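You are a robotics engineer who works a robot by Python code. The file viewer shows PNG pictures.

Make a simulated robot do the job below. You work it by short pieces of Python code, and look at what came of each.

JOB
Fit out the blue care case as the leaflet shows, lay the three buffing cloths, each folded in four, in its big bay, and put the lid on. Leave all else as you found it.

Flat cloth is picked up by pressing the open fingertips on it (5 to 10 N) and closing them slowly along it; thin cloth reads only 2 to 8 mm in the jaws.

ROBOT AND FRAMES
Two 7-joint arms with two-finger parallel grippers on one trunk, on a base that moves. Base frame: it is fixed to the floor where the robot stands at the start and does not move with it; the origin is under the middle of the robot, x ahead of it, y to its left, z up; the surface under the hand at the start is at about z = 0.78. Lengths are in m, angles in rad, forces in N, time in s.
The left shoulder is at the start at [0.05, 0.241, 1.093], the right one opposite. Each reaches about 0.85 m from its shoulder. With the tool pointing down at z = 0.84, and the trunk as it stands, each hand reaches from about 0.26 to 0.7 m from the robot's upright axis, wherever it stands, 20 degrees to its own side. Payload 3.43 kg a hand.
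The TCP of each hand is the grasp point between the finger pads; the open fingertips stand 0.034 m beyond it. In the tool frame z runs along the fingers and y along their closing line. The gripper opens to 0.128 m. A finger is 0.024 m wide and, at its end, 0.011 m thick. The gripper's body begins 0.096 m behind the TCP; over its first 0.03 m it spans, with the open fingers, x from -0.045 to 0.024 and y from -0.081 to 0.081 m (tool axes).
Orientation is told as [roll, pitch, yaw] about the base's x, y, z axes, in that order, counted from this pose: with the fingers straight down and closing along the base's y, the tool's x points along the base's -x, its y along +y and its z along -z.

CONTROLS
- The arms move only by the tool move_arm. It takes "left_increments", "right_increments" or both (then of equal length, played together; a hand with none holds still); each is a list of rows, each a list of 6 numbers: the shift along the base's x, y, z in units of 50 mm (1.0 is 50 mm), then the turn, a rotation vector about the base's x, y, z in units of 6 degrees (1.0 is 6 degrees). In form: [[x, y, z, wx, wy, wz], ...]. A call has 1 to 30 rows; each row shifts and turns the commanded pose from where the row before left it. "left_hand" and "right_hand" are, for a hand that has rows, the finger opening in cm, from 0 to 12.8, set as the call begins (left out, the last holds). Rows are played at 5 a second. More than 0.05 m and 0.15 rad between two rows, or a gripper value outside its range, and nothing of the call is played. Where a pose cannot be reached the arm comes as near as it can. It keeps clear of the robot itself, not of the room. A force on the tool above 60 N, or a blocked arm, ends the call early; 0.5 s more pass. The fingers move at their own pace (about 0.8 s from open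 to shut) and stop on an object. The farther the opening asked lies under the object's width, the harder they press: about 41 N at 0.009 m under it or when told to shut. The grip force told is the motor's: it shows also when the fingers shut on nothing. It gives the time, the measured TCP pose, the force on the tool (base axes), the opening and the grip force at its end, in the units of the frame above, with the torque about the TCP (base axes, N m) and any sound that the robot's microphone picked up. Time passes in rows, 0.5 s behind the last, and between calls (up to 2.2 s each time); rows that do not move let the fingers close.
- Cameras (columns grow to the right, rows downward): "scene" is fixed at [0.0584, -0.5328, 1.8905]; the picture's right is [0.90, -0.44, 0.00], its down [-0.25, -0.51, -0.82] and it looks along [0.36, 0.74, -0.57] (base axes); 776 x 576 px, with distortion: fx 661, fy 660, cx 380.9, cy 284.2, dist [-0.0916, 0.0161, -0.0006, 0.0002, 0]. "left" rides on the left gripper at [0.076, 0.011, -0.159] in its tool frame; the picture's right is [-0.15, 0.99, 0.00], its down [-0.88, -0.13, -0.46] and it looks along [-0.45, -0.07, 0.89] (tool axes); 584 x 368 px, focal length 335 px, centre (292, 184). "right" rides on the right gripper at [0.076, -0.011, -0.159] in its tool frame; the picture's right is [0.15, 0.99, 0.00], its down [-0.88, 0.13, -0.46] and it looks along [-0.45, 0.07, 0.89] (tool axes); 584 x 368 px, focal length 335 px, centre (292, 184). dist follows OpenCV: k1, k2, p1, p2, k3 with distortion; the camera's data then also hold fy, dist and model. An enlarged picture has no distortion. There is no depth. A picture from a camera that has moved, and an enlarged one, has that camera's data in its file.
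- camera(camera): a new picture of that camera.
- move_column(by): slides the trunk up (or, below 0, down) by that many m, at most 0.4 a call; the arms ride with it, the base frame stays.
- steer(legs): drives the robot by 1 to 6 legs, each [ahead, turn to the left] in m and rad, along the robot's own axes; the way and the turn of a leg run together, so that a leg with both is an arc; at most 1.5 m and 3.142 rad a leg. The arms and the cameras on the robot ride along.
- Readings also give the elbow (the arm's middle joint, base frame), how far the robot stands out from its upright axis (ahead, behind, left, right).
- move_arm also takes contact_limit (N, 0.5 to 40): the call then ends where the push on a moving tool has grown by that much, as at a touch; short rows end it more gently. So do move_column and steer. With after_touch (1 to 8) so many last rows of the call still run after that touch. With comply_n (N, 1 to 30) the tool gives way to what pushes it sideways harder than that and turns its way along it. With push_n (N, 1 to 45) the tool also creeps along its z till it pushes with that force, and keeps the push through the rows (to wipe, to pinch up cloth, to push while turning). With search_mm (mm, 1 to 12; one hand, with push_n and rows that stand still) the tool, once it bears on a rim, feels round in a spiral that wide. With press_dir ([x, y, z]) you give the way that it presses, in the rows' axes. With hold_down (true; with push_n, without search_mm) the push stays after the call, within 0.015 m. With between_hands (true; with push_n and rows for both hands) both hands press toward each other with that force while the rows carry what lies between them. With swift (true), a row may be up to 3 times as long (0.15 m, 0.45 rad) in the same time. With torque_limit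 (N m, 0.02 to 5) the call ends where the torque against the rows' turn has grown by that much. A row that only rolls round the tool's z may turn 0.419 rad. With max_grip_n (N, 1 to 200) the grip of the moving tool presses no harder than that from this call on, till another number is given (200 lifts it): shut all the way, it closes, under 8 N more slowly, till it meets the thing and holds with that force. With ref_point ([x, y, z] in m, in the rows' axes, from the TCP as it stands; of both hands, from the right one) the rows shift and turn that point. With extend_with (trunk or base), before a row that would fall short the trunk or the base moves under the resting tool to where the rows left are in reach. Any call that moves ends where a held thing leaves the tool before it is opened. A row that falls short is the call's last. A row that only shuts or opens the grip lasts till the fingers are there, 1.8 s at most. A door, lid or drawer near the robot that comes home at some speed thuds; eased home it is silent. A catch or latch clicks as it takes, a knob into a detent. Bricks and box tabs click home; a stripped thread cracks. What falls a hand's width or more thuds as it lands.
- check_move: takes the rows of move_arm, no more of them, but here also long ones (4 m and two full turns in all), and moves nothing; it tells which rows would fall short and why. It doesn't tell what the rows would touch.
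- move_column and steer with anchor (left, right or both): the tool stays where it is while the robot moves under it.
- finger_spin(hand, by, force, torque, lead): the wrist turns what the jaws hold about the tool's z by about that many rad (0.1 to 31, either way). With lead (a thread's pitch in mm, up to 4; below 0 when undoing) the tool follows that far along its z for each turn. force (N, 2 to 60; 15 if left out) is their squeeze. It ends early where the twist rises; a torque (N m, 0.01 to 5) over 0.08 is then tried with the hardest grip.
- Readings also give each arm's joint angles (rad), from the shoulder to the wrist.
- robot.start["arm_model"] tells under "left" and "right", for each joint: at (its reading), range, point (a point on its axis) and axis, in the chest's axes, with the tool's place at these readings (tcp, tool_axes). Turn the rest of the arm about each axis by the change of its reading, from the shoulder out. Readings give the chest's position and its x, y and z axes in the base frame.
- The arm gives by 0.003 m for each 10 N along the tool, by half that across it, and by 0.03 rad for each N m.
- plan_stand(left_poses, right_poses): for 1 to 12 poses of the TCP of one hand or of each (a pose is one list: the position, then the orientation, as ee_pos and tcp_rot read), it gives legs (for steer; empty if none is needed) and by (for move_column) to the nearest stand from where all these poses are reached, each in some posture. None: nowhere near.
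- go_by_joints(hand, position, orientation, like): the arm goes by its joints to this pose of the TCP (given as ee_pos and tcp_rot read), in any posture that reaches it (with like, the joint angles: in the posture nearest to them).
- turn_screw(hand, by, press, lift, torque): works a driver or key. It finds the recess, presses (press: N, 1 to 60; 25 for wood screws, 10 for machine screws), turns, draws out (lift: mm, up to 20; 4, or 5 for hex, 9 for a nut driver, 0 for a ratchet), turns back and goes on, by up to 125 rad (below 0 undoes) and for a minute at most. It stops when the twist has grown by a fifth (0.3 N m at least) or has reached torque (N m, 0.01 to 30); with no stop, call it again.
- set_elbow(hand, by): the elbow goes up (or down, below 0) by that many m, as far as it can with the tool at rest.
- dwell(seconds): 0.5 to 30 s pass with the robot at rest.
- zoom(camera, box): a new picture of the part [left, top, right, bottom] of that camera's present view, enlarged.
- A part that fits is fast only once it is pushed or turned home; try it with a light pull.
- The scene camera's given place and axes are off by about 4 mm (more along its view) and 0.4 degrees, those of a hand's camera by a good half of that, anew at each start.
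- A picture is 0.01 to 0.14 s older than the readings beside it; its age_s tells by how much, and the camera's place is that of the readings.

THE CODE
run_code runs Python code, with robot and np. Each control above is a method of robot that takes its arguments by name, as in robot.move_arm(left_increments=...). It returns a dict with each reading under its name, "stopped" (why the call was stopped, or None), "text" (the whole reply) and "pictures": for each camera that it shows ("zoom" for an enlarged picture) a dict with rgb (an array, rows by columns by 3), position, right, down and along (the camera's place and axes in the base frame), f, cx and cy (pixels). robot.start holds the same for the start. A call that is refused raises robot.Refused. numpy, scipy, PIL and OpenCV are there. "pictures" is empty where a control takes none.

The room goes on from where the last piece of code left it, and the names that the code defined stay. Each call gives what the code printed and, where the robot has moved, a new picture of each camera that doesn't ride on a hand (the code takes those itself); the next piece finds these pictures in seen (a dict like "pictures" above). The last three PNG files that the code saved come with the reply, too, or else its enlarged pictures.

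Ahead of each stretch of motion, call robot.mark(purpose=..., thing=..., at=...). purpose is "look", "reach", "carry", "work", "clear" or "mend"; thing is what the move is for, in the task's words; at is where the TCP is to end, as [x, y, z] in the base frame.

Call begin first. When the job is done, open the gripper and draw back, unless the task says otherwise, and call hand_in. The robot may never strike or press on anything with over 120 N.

Request:
begin()

```text
The code runs in /workdir/runs/start0.
clock: 0.0
left_ee_pos: [0.3054, 0.4254, 1.0185]
left_tcp_rot: [0.0, 0.0, 0.0]
left_wrist_force: [0.0, 0.0, 0.0]
left_ft_torque: [0.0, 0.0, 0.0]
left_width: 0.128
left_gripper_force: 0.1
left_joint angles: [0.374, 1.89, -0.01, 2.037, 2.012, -1.759, 0.447]
left_elbow: [0.033, 0.536, 1.19]
right_ee_pos: [0.4388, 0.0369, 1.0079]
right_tcp_rot: [0.002, -0.002, 0.0]
right_wrist_force: [0.0, 0.0, 0.0]
right_ft_torque: [0.0, 0.0, 0.0]
right_width: 0.128
right_gripper_force: 0.1
right_joint angles: [1.955, 0.075, -1.588, 1.351, -1.199, 1.663, -1.85]
right_elbow: [0.338, -0.244, 1.209]
trunk travel left (down, up): [-0.264, 0.137]
robot x, y, heading: [-0.0004, -0.0009, 0.002]
stands out: [0.48, 0.28, 0.6, 0.3]
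chest position: [0.0, 0.0, 1.0926]
chest axes: [[1.0, 0.0, 0.0], [0.0, 1.0, 0.0], [0.0, 0.0, 1.0]]
at 0 s; pictures: scene
```

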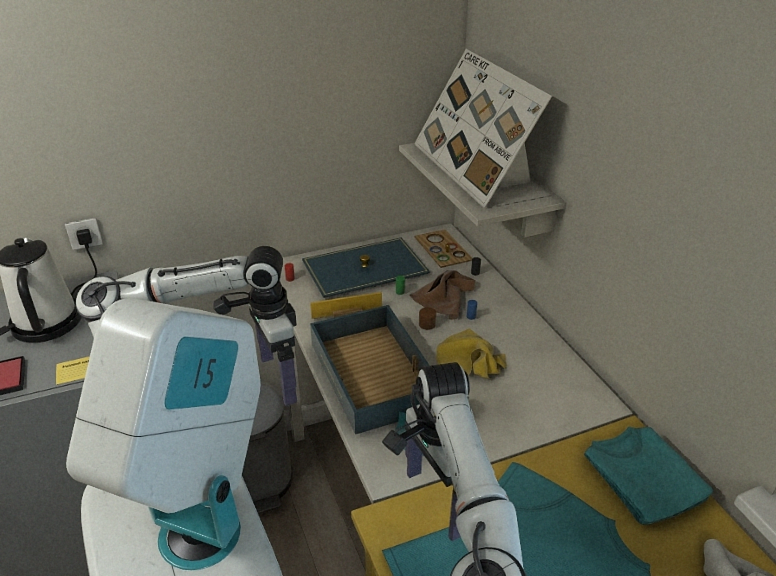

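```python
from PIL import Image
import cv2
def save(p,name,scale=1):
    im=Image.fromarray(np.asarray(p['rgb']).astype(np.uint8))
    if scale!=1: im=im.resize((int(im.width*scale),int(im.height*scale)),Image.LANCZOS)
    im.save(name)
r=robot.zoom(camera='scene',box=[400,40,570,215]); print(r['text']); print(r['pictures'].keys())
z1=r['pictures']['zoom']; print(z1['rgb'].shape,{k:v for k,v in z1.items() if k!='rgb'})
save(z1,'z1.png')
r=robot.zoom(camera='scene',box=[270,215,530,445]); z2=r['pictures']['zoom'];save(z2,'z2.png')
print(robot.start.keys())
print(robot.start['arm_model'])
```

```text
3.21 times; it has an f, cx and cy of its own
dict_keys(['zoom'])
(577, 776, 3) {'position': array([ 0.0584, -0.5328,  1.8905]), 'right': array([ 0.8981, -0.4397,  0.    ]), 'down': array([-0.2506, -0.512 , -0.8216]), 'along': array([ 0.3613,  0.7379, -0.5701]), 'f': 2119.9, 'cx': 48.0, 'cy': 799.6, 'age_s': 0.1}
dict_keys(['stopped', 'text', 'clock', 'left_ee_pos', 'left_tcp_rot', 'left_wrist_force', 'left_ft_torque', 'left_width', 'left_gripper_force', 'left_joint angles', 'left_elbow', 'right_ee_pos', 'right_tcp_rot', 'right_wrist_force', 'right_ft_torque', 'right_width', 'right_gripper_force', 'right_joint angles', 'right_elbow', 'trunk travel left (down, up)', 'robot x, y, heading', 'stands out', 'chest position', 'chest axes', 'pictures', 'arm_model'])
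{'left': {'at': [0.37385, 1.88932, -0.01065, 2.03732, 2.01289, -1.75859, 0.44646], 'range': [[-1.15192, 2.96706], [-0.40143, 2.56563], [-2.56563, 2.56563], [0.03491, 2.51327], [-2.86234, 2.86234], [-2.00713, 2.00713], [-3.00197, 3.00197]], 'point': [[0.05, 0.1768, 0.0], [0.05, 0.2412, 0.0], [0.0394, 0.3295, 0.0271], [0.0332, 0.5356, 0.0975], [0.1247, 0.5119, 0.1238], [0.3054, 0.4254, 0.1619], [0.3054, 0.4254, 0.1069]], 'axis': [[0.0, -1.0, 0.0], [0.9309, 0.0, 0.3653], [0.1144, -0.9497, -0.2916], [0.337, 0.3132, -0.8879], [-0.8861, 0.4242, -0.1867], [-0.4317, -0.902, -0.0001], [0.0, -0.0001, 1.0]], 'slides': [False, False, False, False, False, False, False], 'tcp': [0.3054, 0.4254, -0.0741], 'tool_axes': [[-1.0, -0.0001, 0.0], [-0.0001, 1.0, 0.0001], [0.0, 0.0001, -1.0]]}, 'right': {'at': [1.95512, 0.07522, -1.58825, 1.35106, -1.19922, 1.66295, -1.85075], 'range': [[-1.15192, 2.96706], [-0.40143, 2.56563], [-2.56563, 2.56563], [0.03491, 2.51327], [-2.86234, 2.86234], [-2.00713, 2.00713], [-3.00197, 3.00197]], 'point': [[0.05, -0.1767, 0.0], [0.05, -0.2411, 0.0], [0.136, -0.2481, 0.0348], [0.3381, -0.2445, 0.1161], [0.3823, -0.1585, 0.1323], [0.4385, 0.0367, 0.1514], [0.4386, 0.0368, 0.0964]], 'axis': [[0.0, -1.0, 0.0], [0.3749, 0.0, -0.927], [0.9244, -0.0751, 0.3739], [-0.3737, 0.0173, 0.9274], [0.2758, 0.9567, 0.0932], [-0.9609, 0.277, -0.0008], [0.0011, 0.0009, -1.0]], 'slides': [False, False, False, False, False, False, False], 'tcp': [0.4388, 0.0369, -0.0846], 'tool_axes': [[-1.0, 0.0007, -0.0011], [0.0007, 1.0, 0.0009], [0.0011, 0.0009, -1.0]]}}
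at 0 s; pictures: z1.png, z2.png
```

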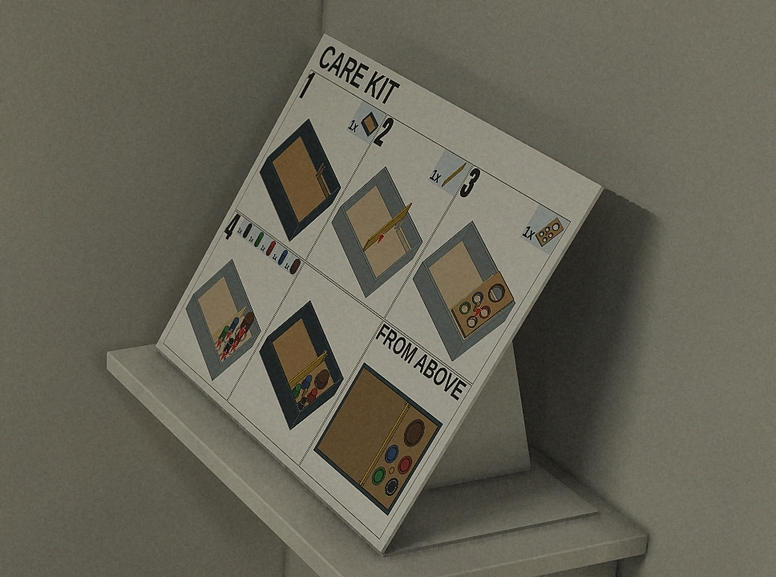

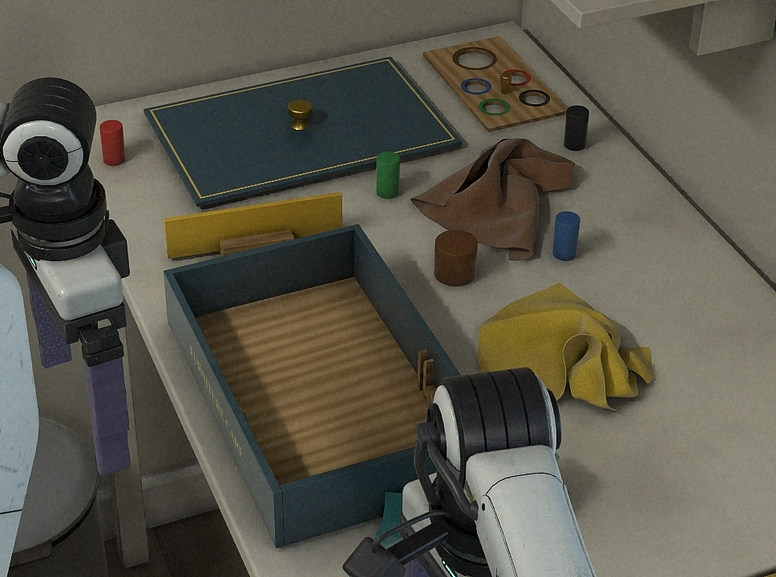

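```python
r=robot.camera(camera='left'); pl0=r['pictures']['left']; save(pl0,'l.png',1.5)
r=robot.camera(camera='right'); pr0=r['pictures']['right']; save(pr0,'r.png',1.5)
print({k:v for k,v in pr0.items() if k!='rgb'})
print({k:v for k,v in seen['scene'].items() if k!='rgb'} if 'scene' in seen else seen.keys())
r=robot.zoom(camera='scene',box=[415,95,535,210]); save(r['pictures']['zoom'],'z1.png',1.5)
```

```text
{'position': array([0.3622, 0.0259, 1.1678]), 'right': array([-1.468e-01,  9.891e-01, -6.000e-04]), 'down': array([0.879 , 0.1307, 0.4586]), 'along': array([ 0.4538,  0.0667, -0.8887]), 'f': 334.9, 'cx': 292.0, 'cy': 184.0, 'age_s': 0.02}
{'position': array([ 0.0584, -0.5328,  1.8905]), 'right': array([ 0.8981, -0.4397,  0.    ]), 'down': array([-0.2506, -0.512 , -0.8216]), 'along': array([ 0.3613,  0.7379, -0.5701]), 'f': 661.0, 'cx': 380.9, 'cy': 284.2, 'fy': 660.0, 'dist': array([-0.0916,  0.0161, -0.0006,  0.0002,  0.    ]), 'model': 'radial', 'age_s': 0.1}
at 0 s; pictures: l.png, r.png, z1.png
```

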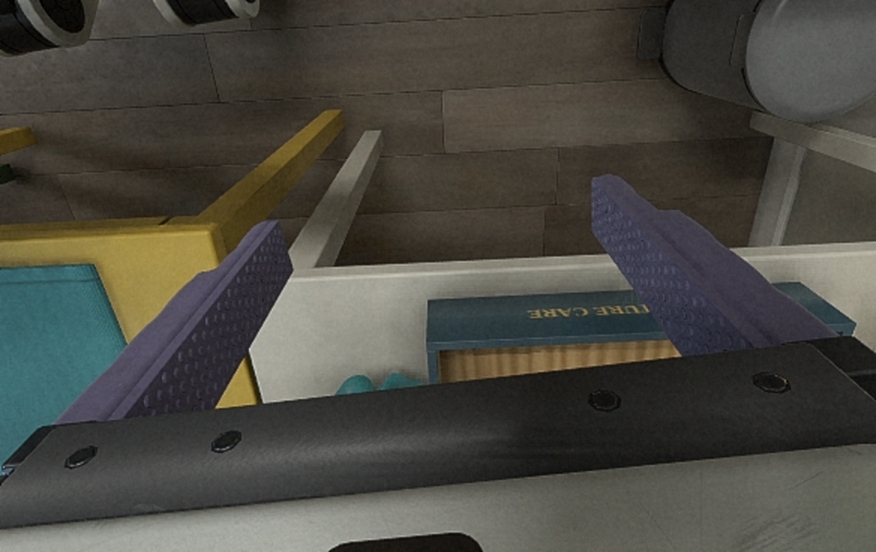

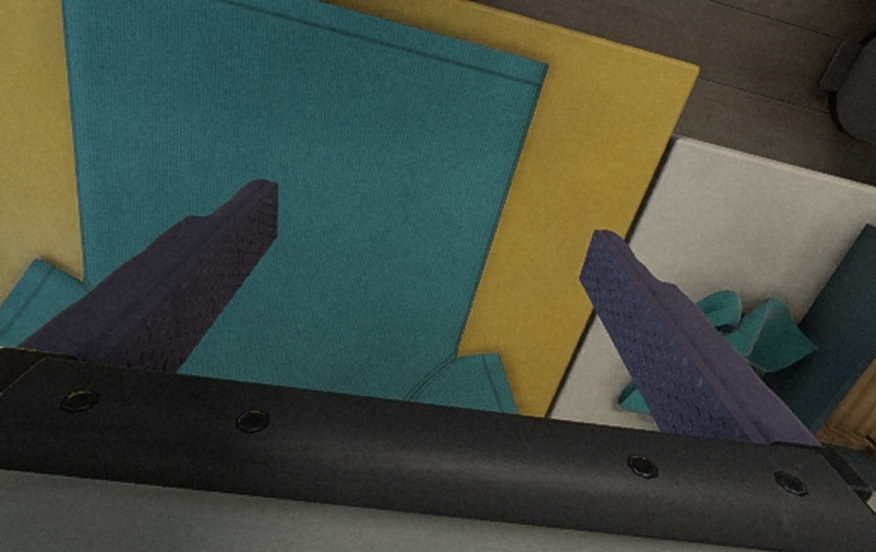

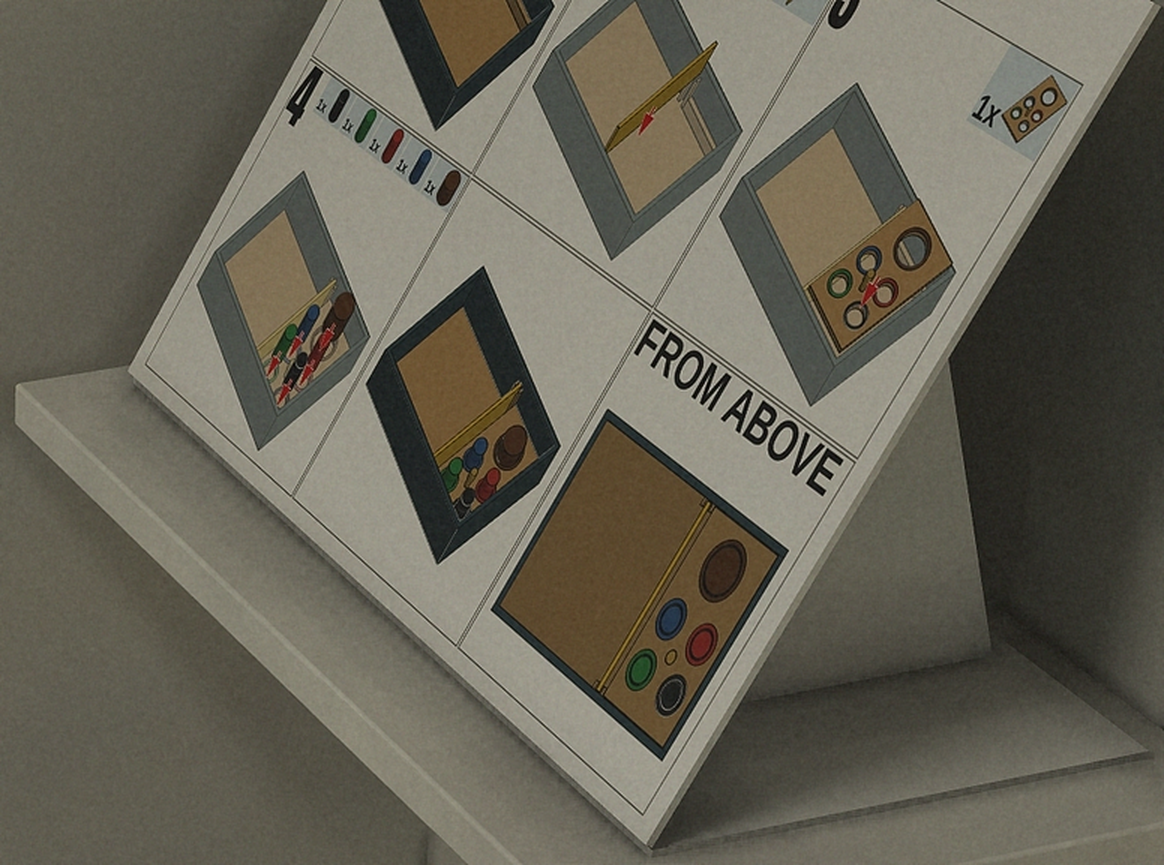

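```python
def proj(p,P):
    P=np.atleast_2d(np.asarray(P,float))-p['position']
    x=P@p['right']/(P@p['along']); y=P@p['down']/(P@p['along'])
    if 'dist' in p:
        k1,k2,p1,p2,k3=p['dist']; r2=x*x+y*y; s=1+k1*r2+k2*r2**2+k3*r2**3
        x,y=x*s+2*p1*x*y+p2*(r2+2*x*x), y*s+p1*(r2+2*y*y)+2*p2*x*y
    return np.stack([p['f']*x+p['cx'],p.get('fy',p['f'])*y+p['cy']],-1)
def ray(p,u,v):
    x=(u-p['cx'])/p['f']; y=(v-p['cy'])/p.get('fy',p['f'])
    if 'dist' in p:
        K=np.array([[p['f'],0,p['cx']],[0,p.get('fy',p['f']),p['cy']],[0,0,1]])
        x,y=cv2.undistortPoints(np.array([[[u,v]]],float),K,np.array(p['dist']))[0,0]
    return p['right']*x+p['down']*y+p['along']
def hit(p,u,v,z):
    d=ray(p,u,v); t=(z-p['position'][2])/d[2]; return p['position']+t*d
def tri(obs):
    A=np.zeros((3,3));b=np.zeros(3)
    for p,u,v in obs:
        d=ray(p,u,v); d/=np.linalg.norm(d); M=np.eye(3)-np.outer(d,d); A+=M; b+=M@p['position']
    X=np.linalg.solve(A,b)
    return X,[ (proj(p,X)[0]-[u,v]).round(1) for p,u,v in obs]
def top(p,x0,x1,y0,y1,z,res=0.001,name=None,grid=0.05):
    # picture up = +x, left = +y
    xs=np.arange(x1,x0,-res); ys=np.arange(y1,y0,-res)
    X,Y=np.meshgrid(xs,ys,indexing='ij')
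    uv=proj(p,np.stack([X.ravel(),Y.ravel(),np.full(X.size,z)],-1)).astype(np.float32)
    im=cv2.remap(np.asarray(p['rgb']).astype(np.uint8),uv[:,0].reshape(X.shape),uv[:,1].reshape(X.shape),cv2.INTER_CUBIC)
    if name:
        o=im.copy()
        if grid:
            for gx in np.arange(np.ceil(x0/grid)*grid,x1,grid):
                r=int(round((x1-gx)/res)); 
                o[max(r,0):r+1,::3]=(255,255,255); cv2.putText(o,'%.2f'%gx,(2,r-2),0,0.4,(255,255,0),1)
            for gy in np.arange(np.ceil(y0/grid)*grid,y1,grid):
                c=int(round((y1-gy)/res)); o[::3,max(c,0):c+1]=(255,255,255); cv2.putText(o,'%.2f'%gy,(c+2,12),0,0.4,(255,255,0),1)
        Image.fromarray(o).save(name)
    return im
def zm(cam,box,name=None,scale=1):
    p=robot.zoom(camera=cam,box=list(box))['pictures']['zoom']
    if name: save(p,name,scale)
    return p
S0=seen['scene']
zt=zm('scene',[260,200,660,500])
top(zt,0.3,1.15,0.05,1.35,0.78,0.001,'t.png')
for uv in [(371,500),(634,416),(452,223),(283,258)]: print(hit(S0,*uv,0.78))
```

```text
[0.40793473 0.22646092 0.78      ]
[1.05301586 0.16399033 0.78      ]
[1.14088156 1.12706242 0.78      ]
[0.55009705 1.16888319 0.78      ]
at 0 s; pictures: t.png
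```

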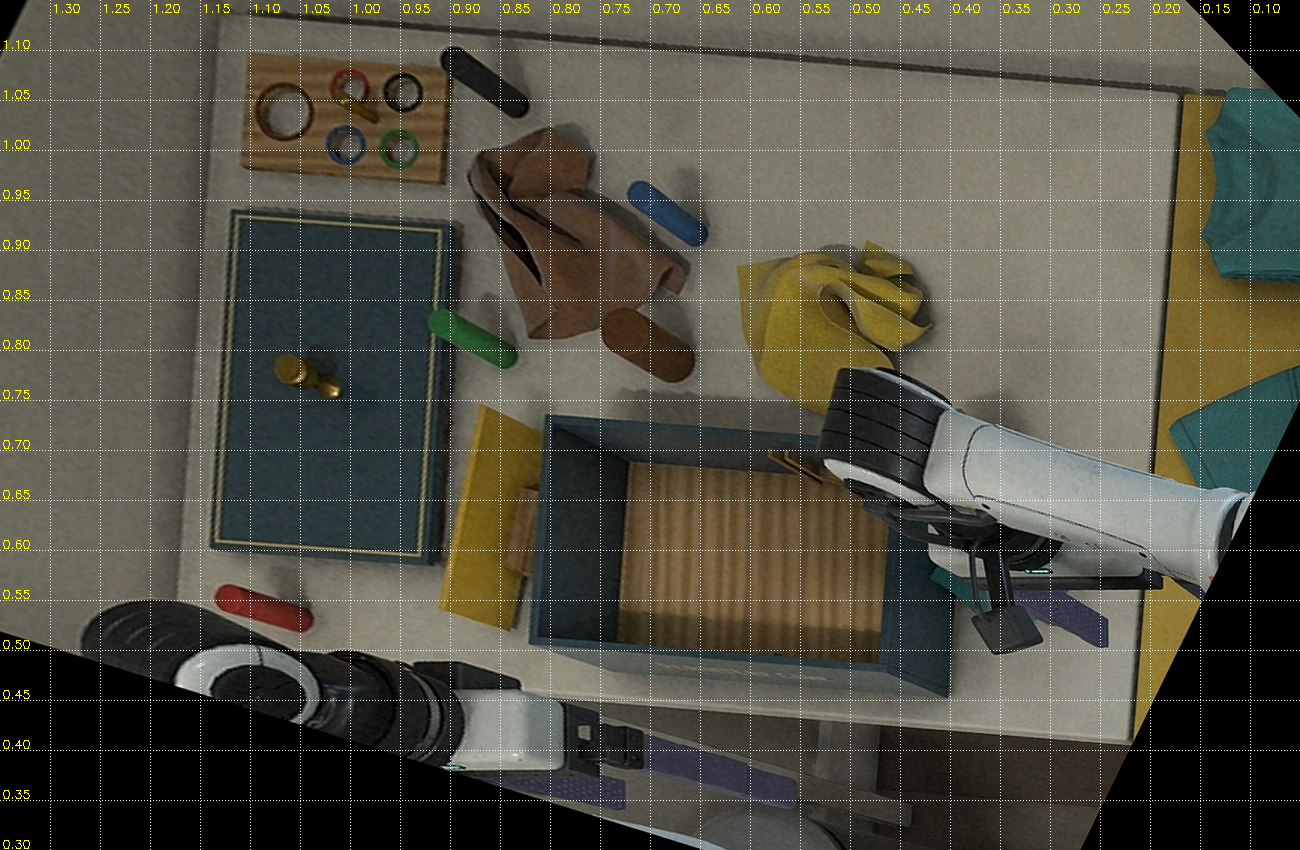

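```python
za=zm('scene',[300,280,430,376],'a.png',1.5)
zb=zm('scene',[300,350,430,446],'b.png',1.5)
zc=zm('scene',[390,218,520,314],'c.png',1.5)
```

```text
at 0 s; pictures: a.png, b.png, c.png
```

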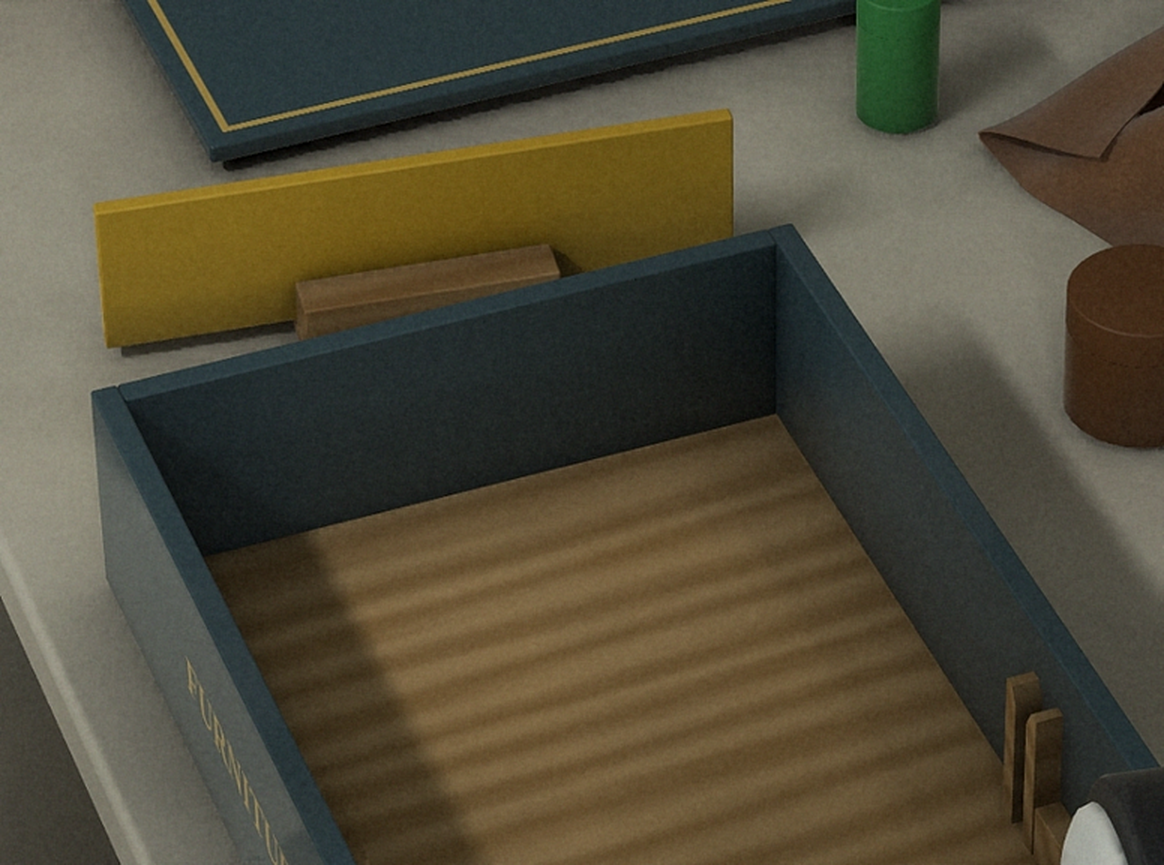

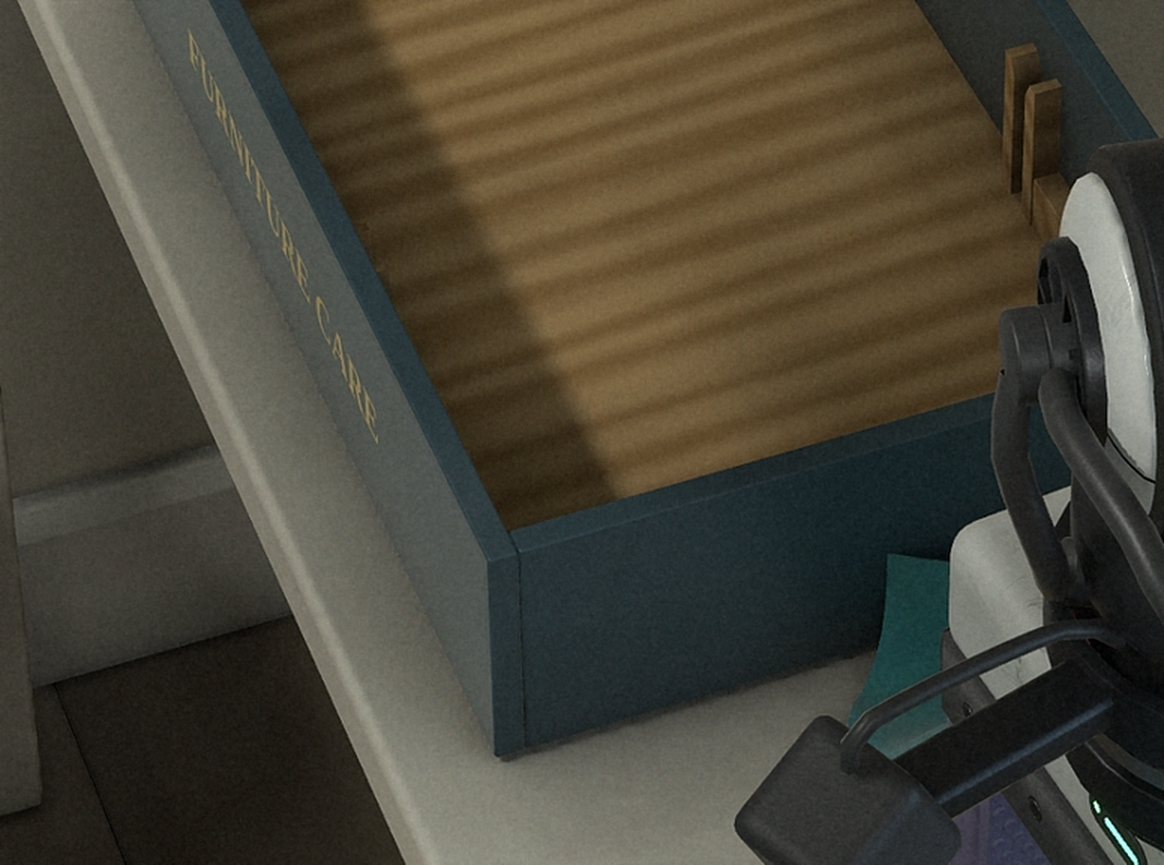

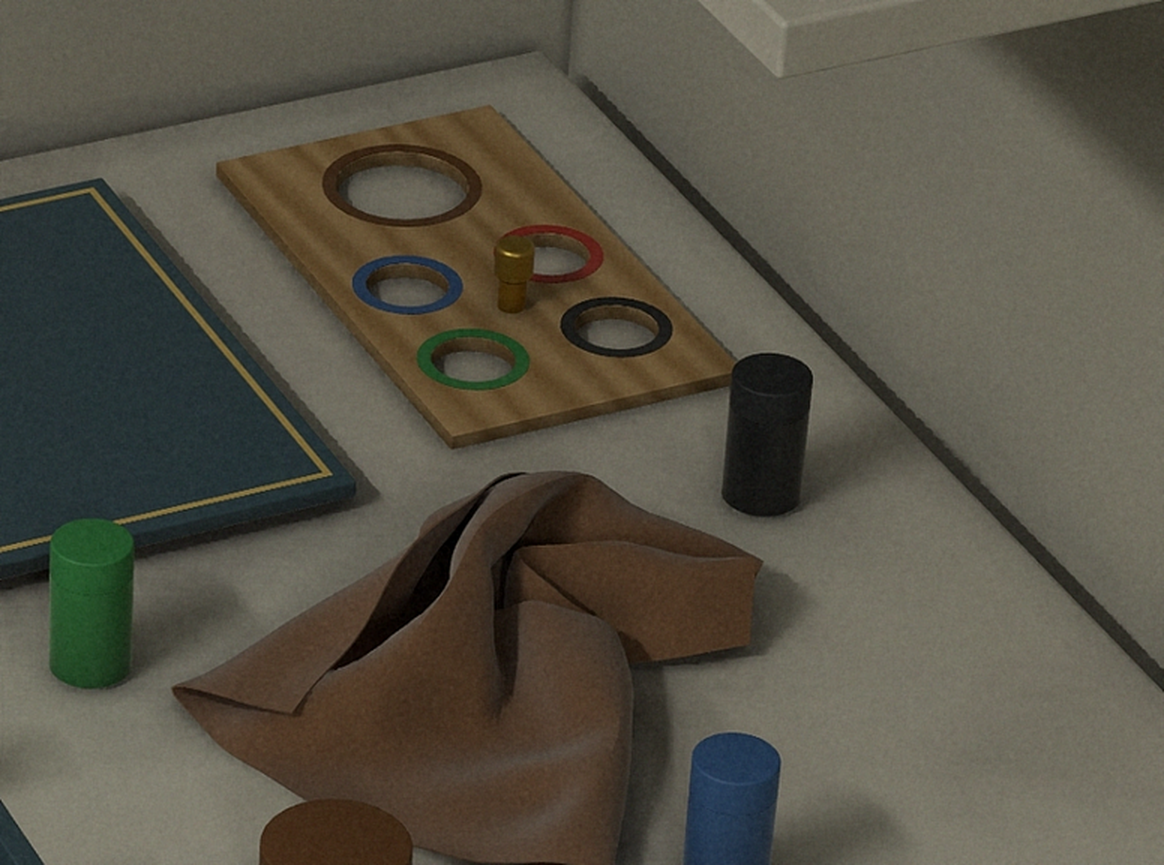

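```python
zd=zm('scene',[405,290,535,386],'a.png',1.5)
ze=zm('scene',[270,222,400,318],'b.png',1.5)
zl=zm('scene',[400,40,570,215])
# leaflet corners in zl
src=np.float32([[326,33],[603,185],[383,551],[156,345]])
tiles=[zm('scene',b) for b in ([425,45,555,141],[410,115,540,211])]
W,H=1400,1100
Hm=cv2.getPerspectiveTransform(np.float32([[0,0],[W,0],[W,H],[0,H]]),src)
g=np.stack(np.meshgrid(np.arange(W),np.arange(H)),-1).reshape(-1,1,2).astype(np.float32)
uv=cv2.perspectiveTransform(g,Hm).reshape(H,W,2)
out=cv2.remap(zl['rgb'],uv[...,0],uv[...,1],cv2.INTER_CUBIC)
for t in tiles:
    u=(uv[...,0]-zl['cx'])/zl['f']*t['f']+t['cx']; v=(uv[...,1]-zl['cy'])/zl['f']*t['f']+t['cy']
    m=(u>1)&(v>1)&(u<t['rgb'].shape[1]-2)&(v<t['rgb'].shape[0]-2)
    o=cv2.remap(t['rgb'],u.astype(np.float32),v.astype(np.float32),cv2.INTER_CUBIC); out[m]=o[m]
Image.fromarray(np.clip(out*1.5,0,255).astype(np.uint8)).save('c.png')
```

```text
at 0 s; pictures: a.png, b.png, c.png
```

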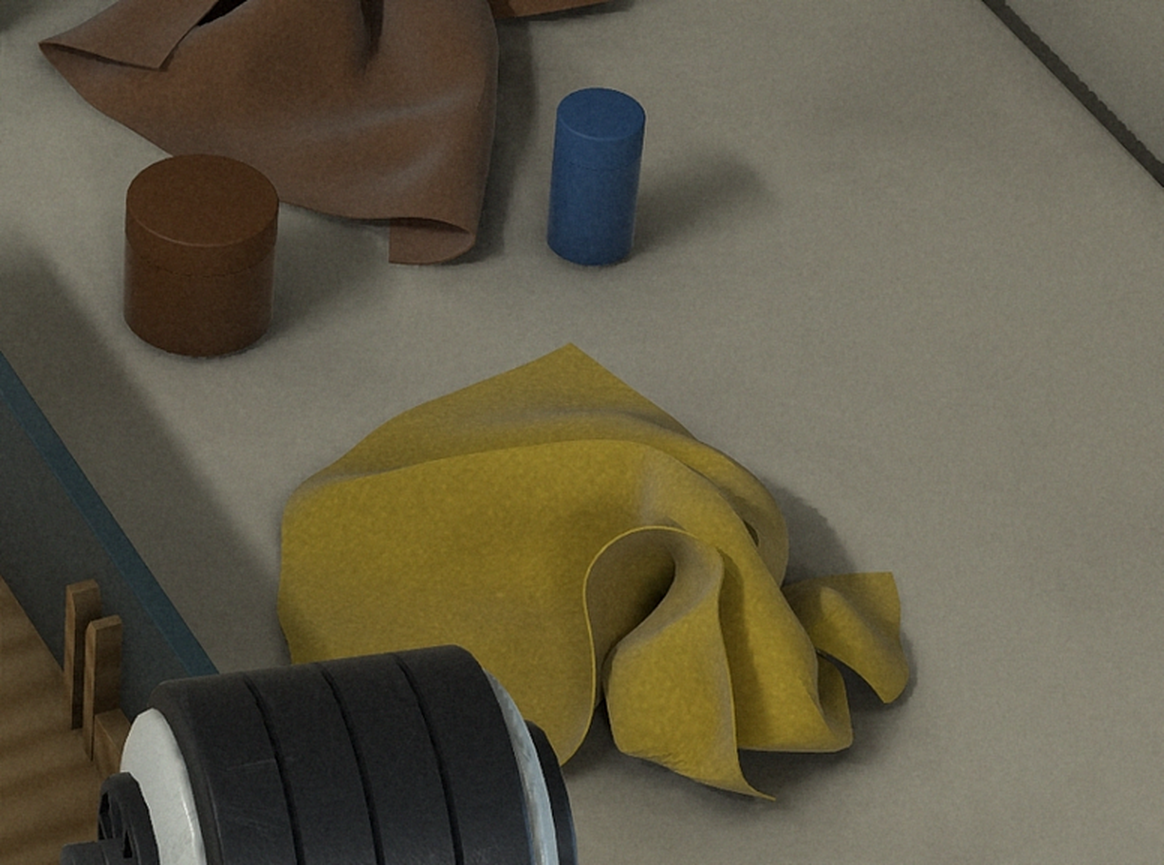

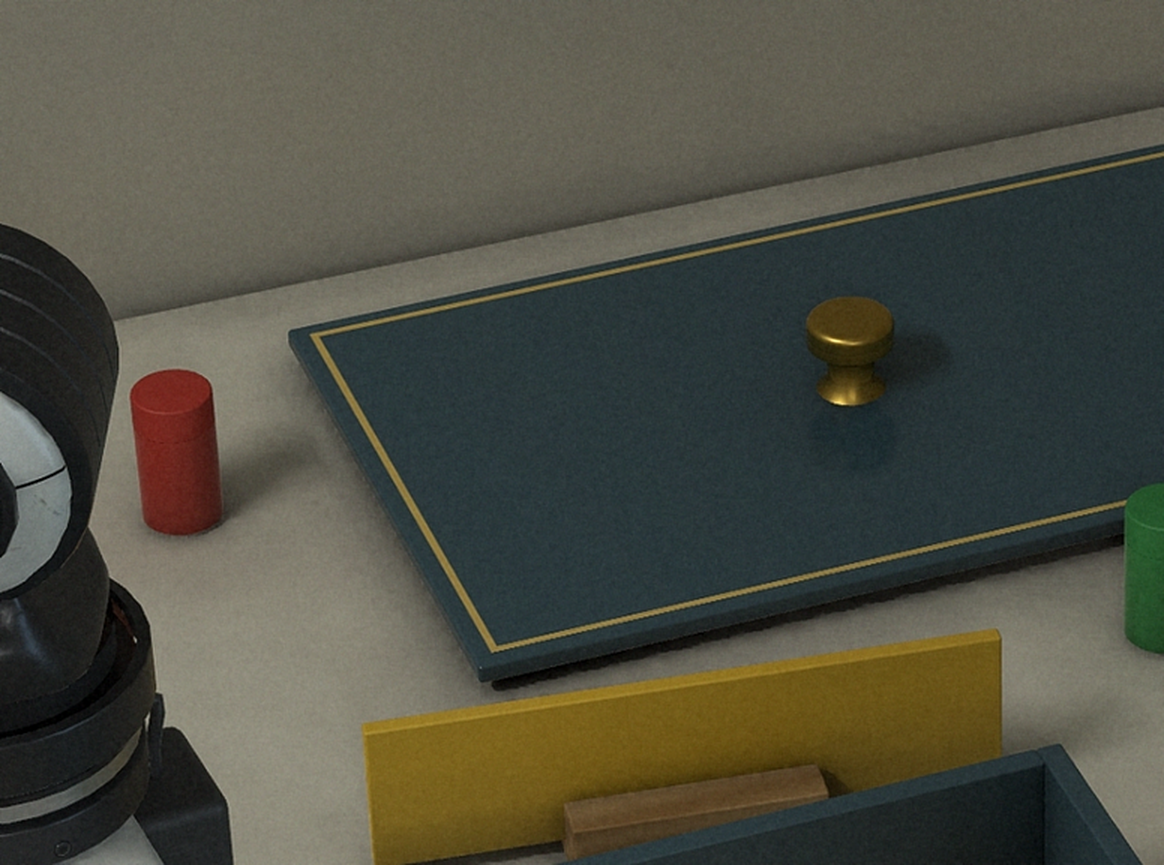

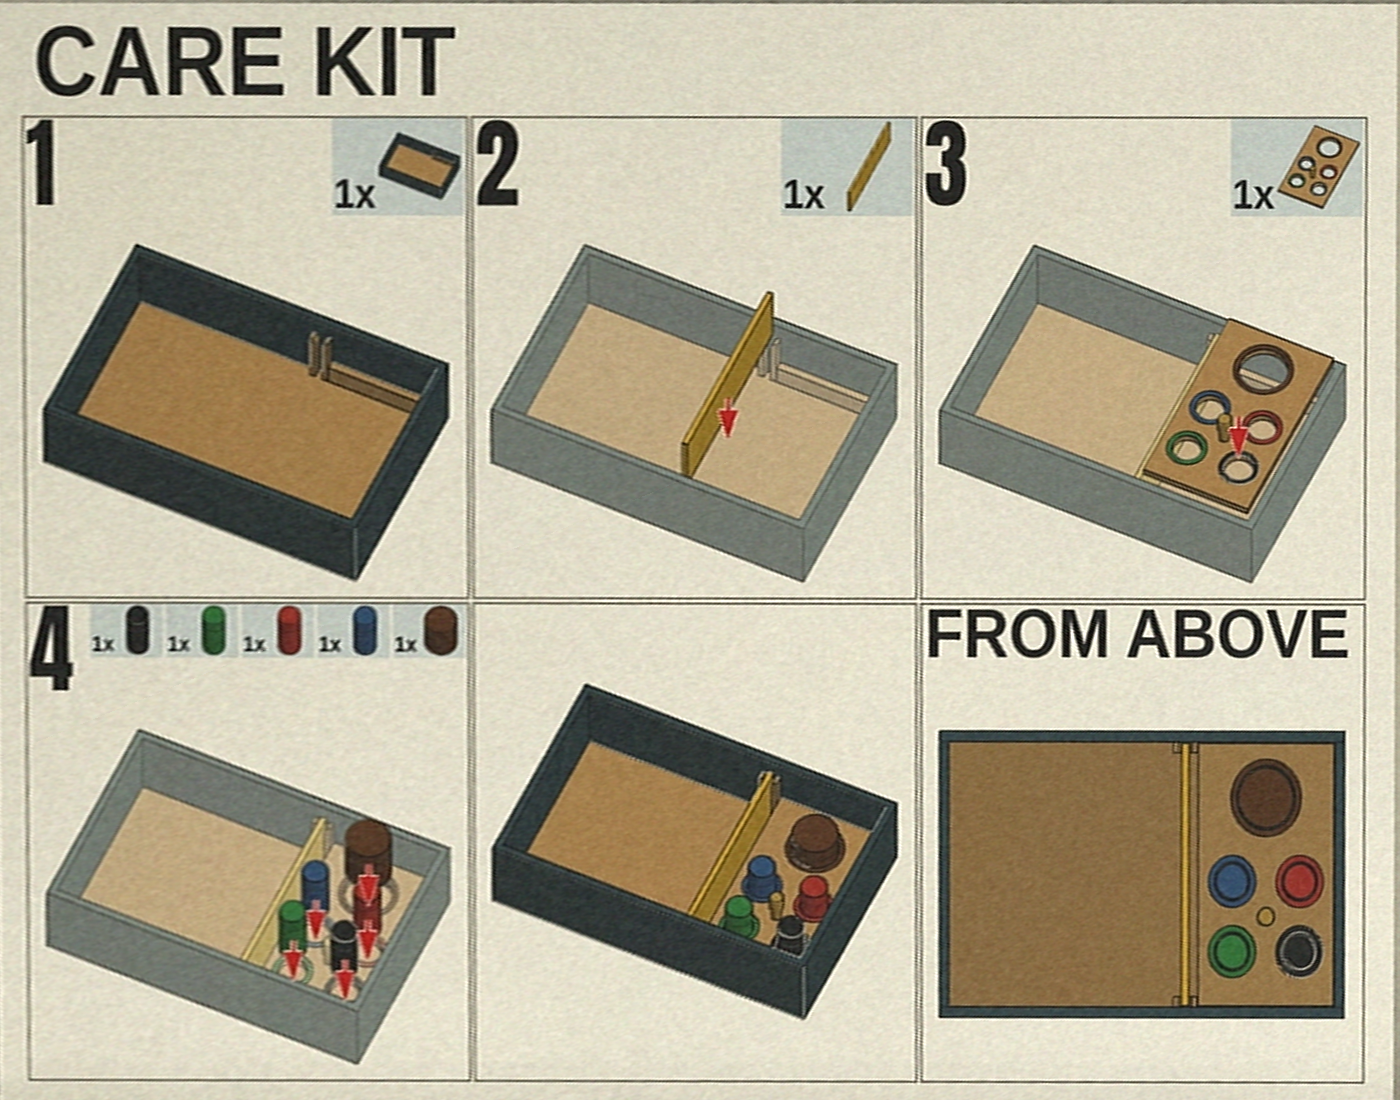

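```python
def U(p,u,v,s=1.5): return (p,(u+0.5)/s-0.5,(v+0.5)/s-0.5)
zl1=zm('left',[260,170,380,246],'a.png',1.5)
zl2=zm('left',[470,160,584,232],'b.png',1.5)
zr1=zm('right',[420,70,584,300],'c.png',1.5)
print(zl1['rgb'].shape, zr1['rgb'].shape)
```

```text
(368, 584, 3) (368, 584, 3)
at 0 s; pictures: a.png, b.png, c.png
```

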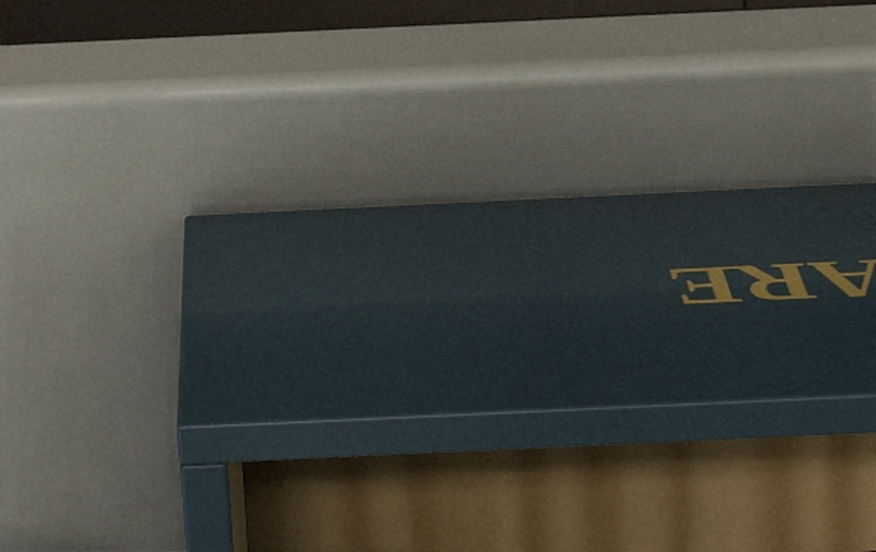

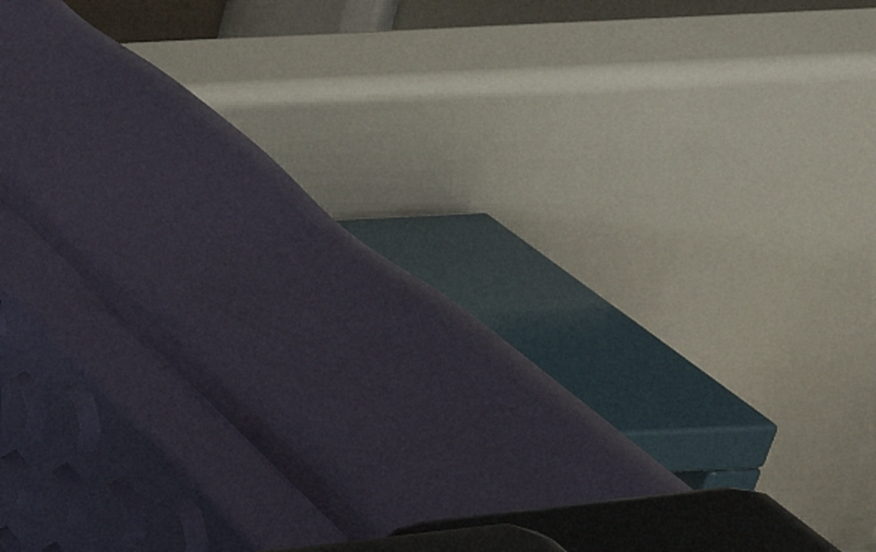

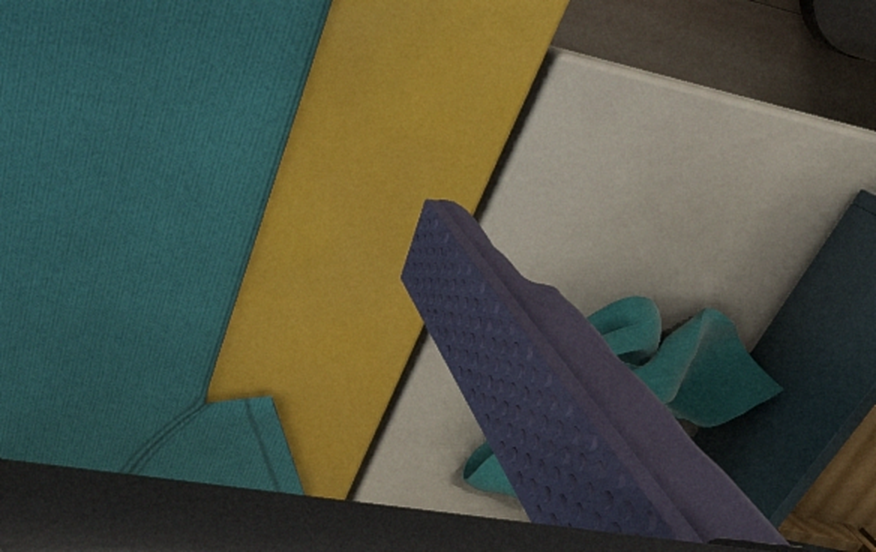

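```python
np.set_printoptions(precision=4,suppress=True)
print('NR bottom',tri([U(zb,496,756),U(zl1,186,216),U(zr1,862,190)]))
print('NR bottom',tri([U(zb,496,756),U(zl1,186,216)]))
print('NR top',tri([U(zb,488,561),U(zl1,178,428)]))
print('NL bottom',tri([U(za,107,578),U(zl2,486,213)]))
print('NL top',tri([U(za,92,393),U(zl2,777,427)]))
print('teal tip',tri([U(zb,888,554),U(zr1,782,390)]))
for z in (0.78,):
    print('bottoms',hit(*U(zb,496,756),z),hit(*U(za,107,578),z), hit(*U(zl1,186,216),z),hit(*U(zl2,486,213),z))
```

```text
NR bottom (array([0.4542, 0.3956, 0.7837]), [array([10.8,  4.5]), array([5.3, 7.6]), array([ 5.5, -5.9])])
NR bottom (array([0.4494, 0.3951, 0.7884]), [array([-0.6,  1. ]), array([0.5, 1.6])])
NR top (array([0.449 , 0.3951, 0.8565]), [array([-0.4,  0.9]), array([0.5, 1.5])])
NL bottom (array([0.4704, 0.7111, 0.8015]), [array([-0.4,  1.5]), array([1.8, 2.1])])
NL top (array([0.47  , 0.7107, 0.8683]), [array([-0.4,  3.2]), array([5.8, 4.4])])
teal tip (array([0.5623, 0.3909, 0.8105]), [array([14.2,  3. ]), array([ 6.7, -3.5])])
bottoms [0.4528 0.4024 0.78  ] [0.4791 0.7364 0.78  ] [0.4536 0.3941 0.78  ] [0.4836 0.7262 0.78  ]
at 0 s; pictures: none, as the robot has not moved
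```

```python
zf=zm('scene',[130,340,440,576],'a.png',1.5)
top(pl0,-0.3,1.0,-0.3,1.5,0.0,0.0015,'b.png',0.1)
zg=zm('scene',[0,200,320,440],'c.png',1.5)
```

```text
at 0 s; pictures: a.png, b.png, c.png
```

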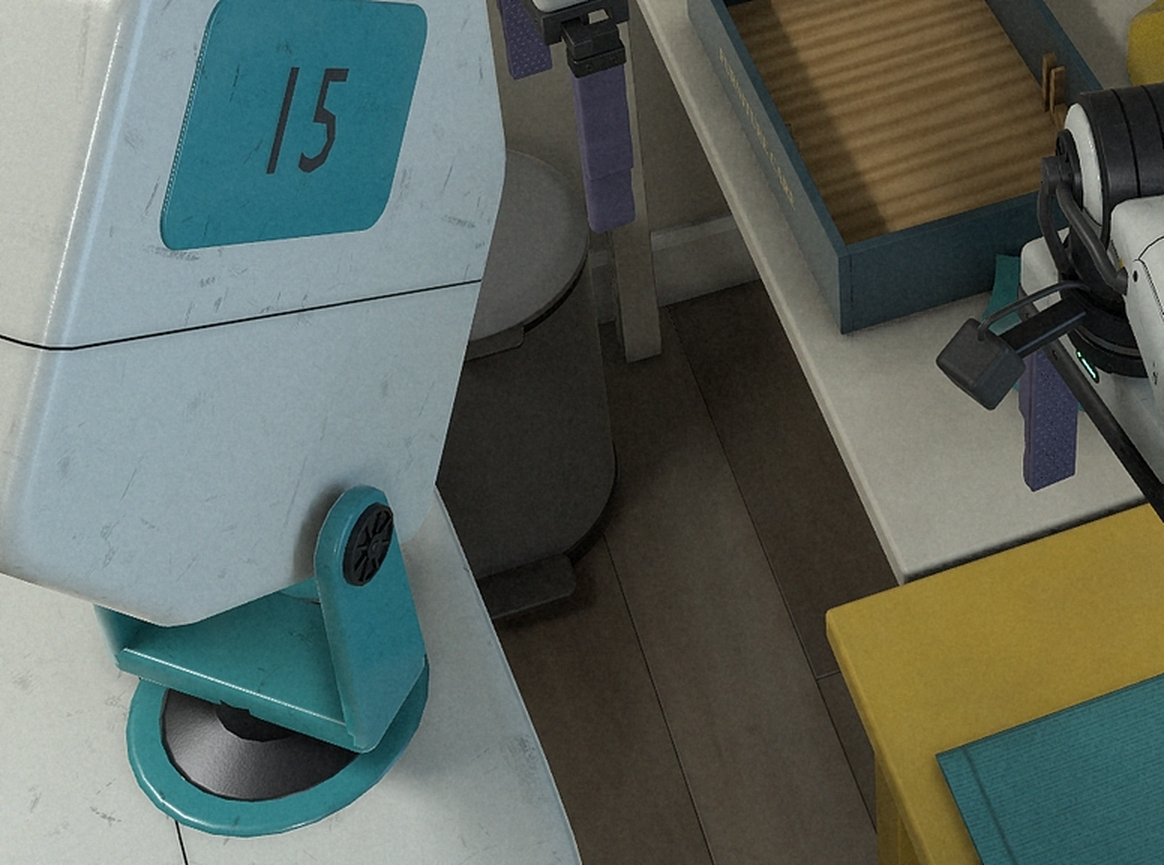

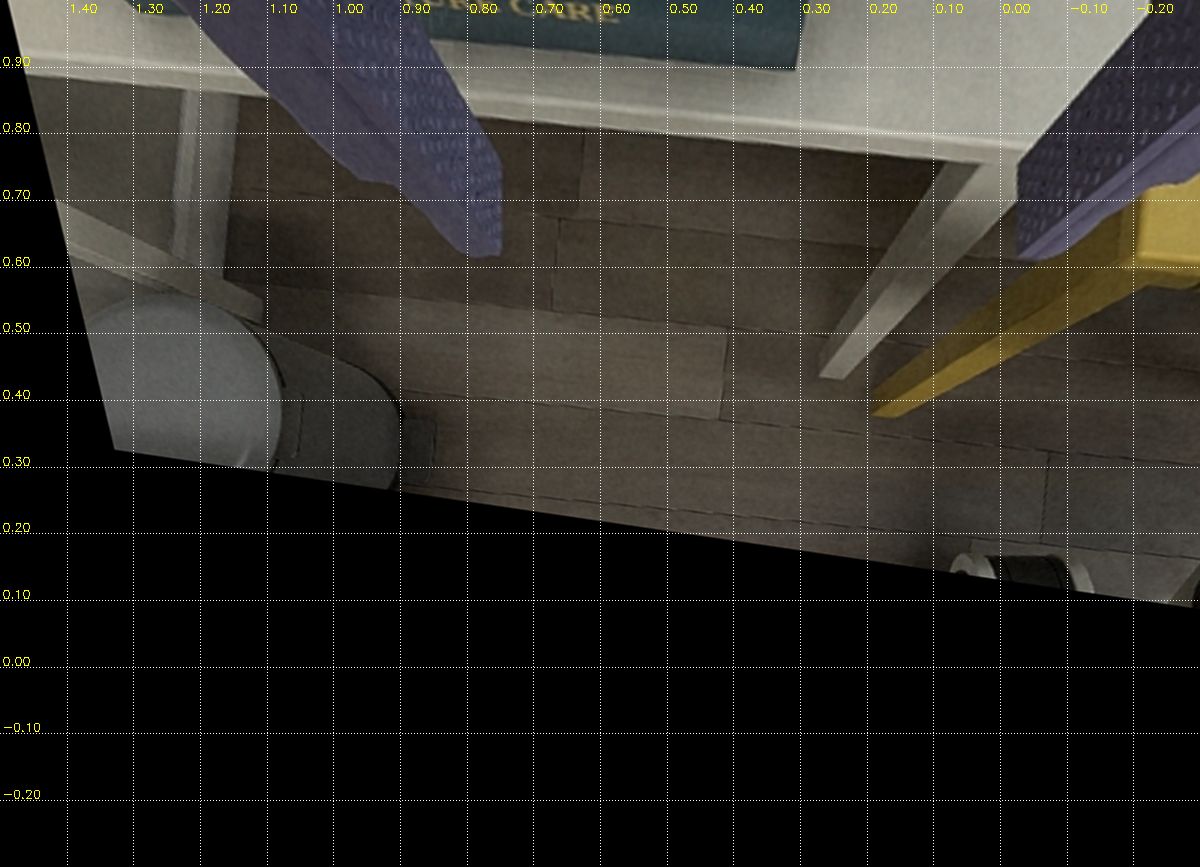

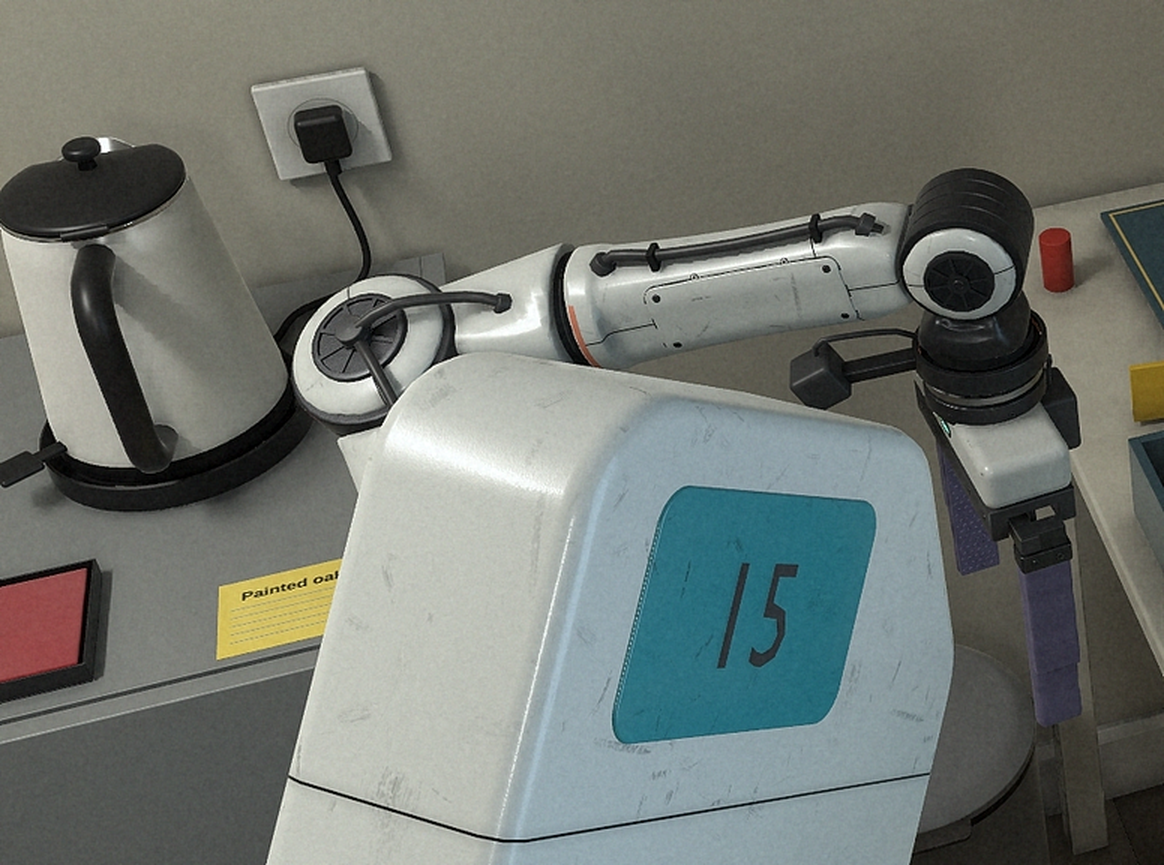

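```python
def hitpl(p,u,v,P0,n):
    d=ray(p,u,v); n=np.array(n,float); t=((np.array(P0)-p['position'])@n)/(d@n); return p['position']+t*d
ex=np.array([np.cos(-.087),np.sin(-.087),0]); ey=np.array([-ex[1],ex[0],0])
c=hit(*U(zc,570,78),0.78); print('room corner at table height',c)
wb=c+0.0*ex
b=hitpl(zl,647,535,wb,ex); print('shelf back right',b)
for uv in [(106,353),(155,345),(383,551)]: print(hit(zl,*uv,b[2]))
print('shelf front right', hit(*U(zc,783,22),b[2]), hit(*U(zc,783,75),b[2]-0.02))
k=hitpl(*U(zg,442,255),c,ey); print('counter back right',k)
for uv in [(0,715),(325,637)]: print(hit(*U(zg,*uv),k[2]))
print('kettle',hit(*U(zg,175,440),k[2]))
print('bin pedal',hit(*U(zf,575,595),0.02),hit(*U(zf,495,618),0.02),'leg',hit(*U(zf,628,362),0),hit(*U(zf,661,355),0))
print('yellow corner',hit(*U(zf,827,610),0.78), 'white corner',hit(*U(zf,902,582),0.78))
for pose in ([1.03,0.975,0.84,0,0,0],[1.03,0.975,0.84,0,-0.6,0.3],[0.6,0.5,0.86,0,0,0]):
    r=robot.plan_stand(left_poses=[pose]); print(r)
```

```text
room corner at table height [1.1351 1.1053 0.78  ]
shelf back right [1.0862 0.5447 1.147 ]
[0.8799 1.0286 1.147 ]
[0.9274 1.0253 1.147 ]
[0.8943 0.6105 1.147 ]
shelf front right [0.8437 0.5647 1.147 ] [0.8494 0.5704 1.127 ]
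counter back right [0.0619 1.1989 0.8571]
[-0.2599  0.7763  0.8571]
[-0.0697  0.7621  0.8571]
kettle [-0.1462  1.0304  0.8571]
bin pedal [0.3623 0.8563 0.02  ] [0.2866 0.8651 0.02  ] leg [0.5107 1.1234 0.    ] [0.5455 1.1171 0.    ]
yellow corner [0.362  0.2207 0.78  ] white corner [0.4075 0.2189 0.78  ]
{'stopped': None, 'text': 'legs: None\nby: None', 'legs': None, 'by': None, 'pictures': {}}
{'stopped': None, 'text': 'legs: None\nby: None', 'legs': None, 'by': None, 'pictures': {}}
{'stopped': None, 'text': 'legs: [[0.0, 1.107], [0.1677, 0.0], [0.0, -1.107]]\nby: 0.0', 'legs': [[0.0, 1.107], [0.1677, 0.0], [0.0, -1.107]], 'by': 0.0, 'pictures': {}}
at 0 s; pictures: scene
```

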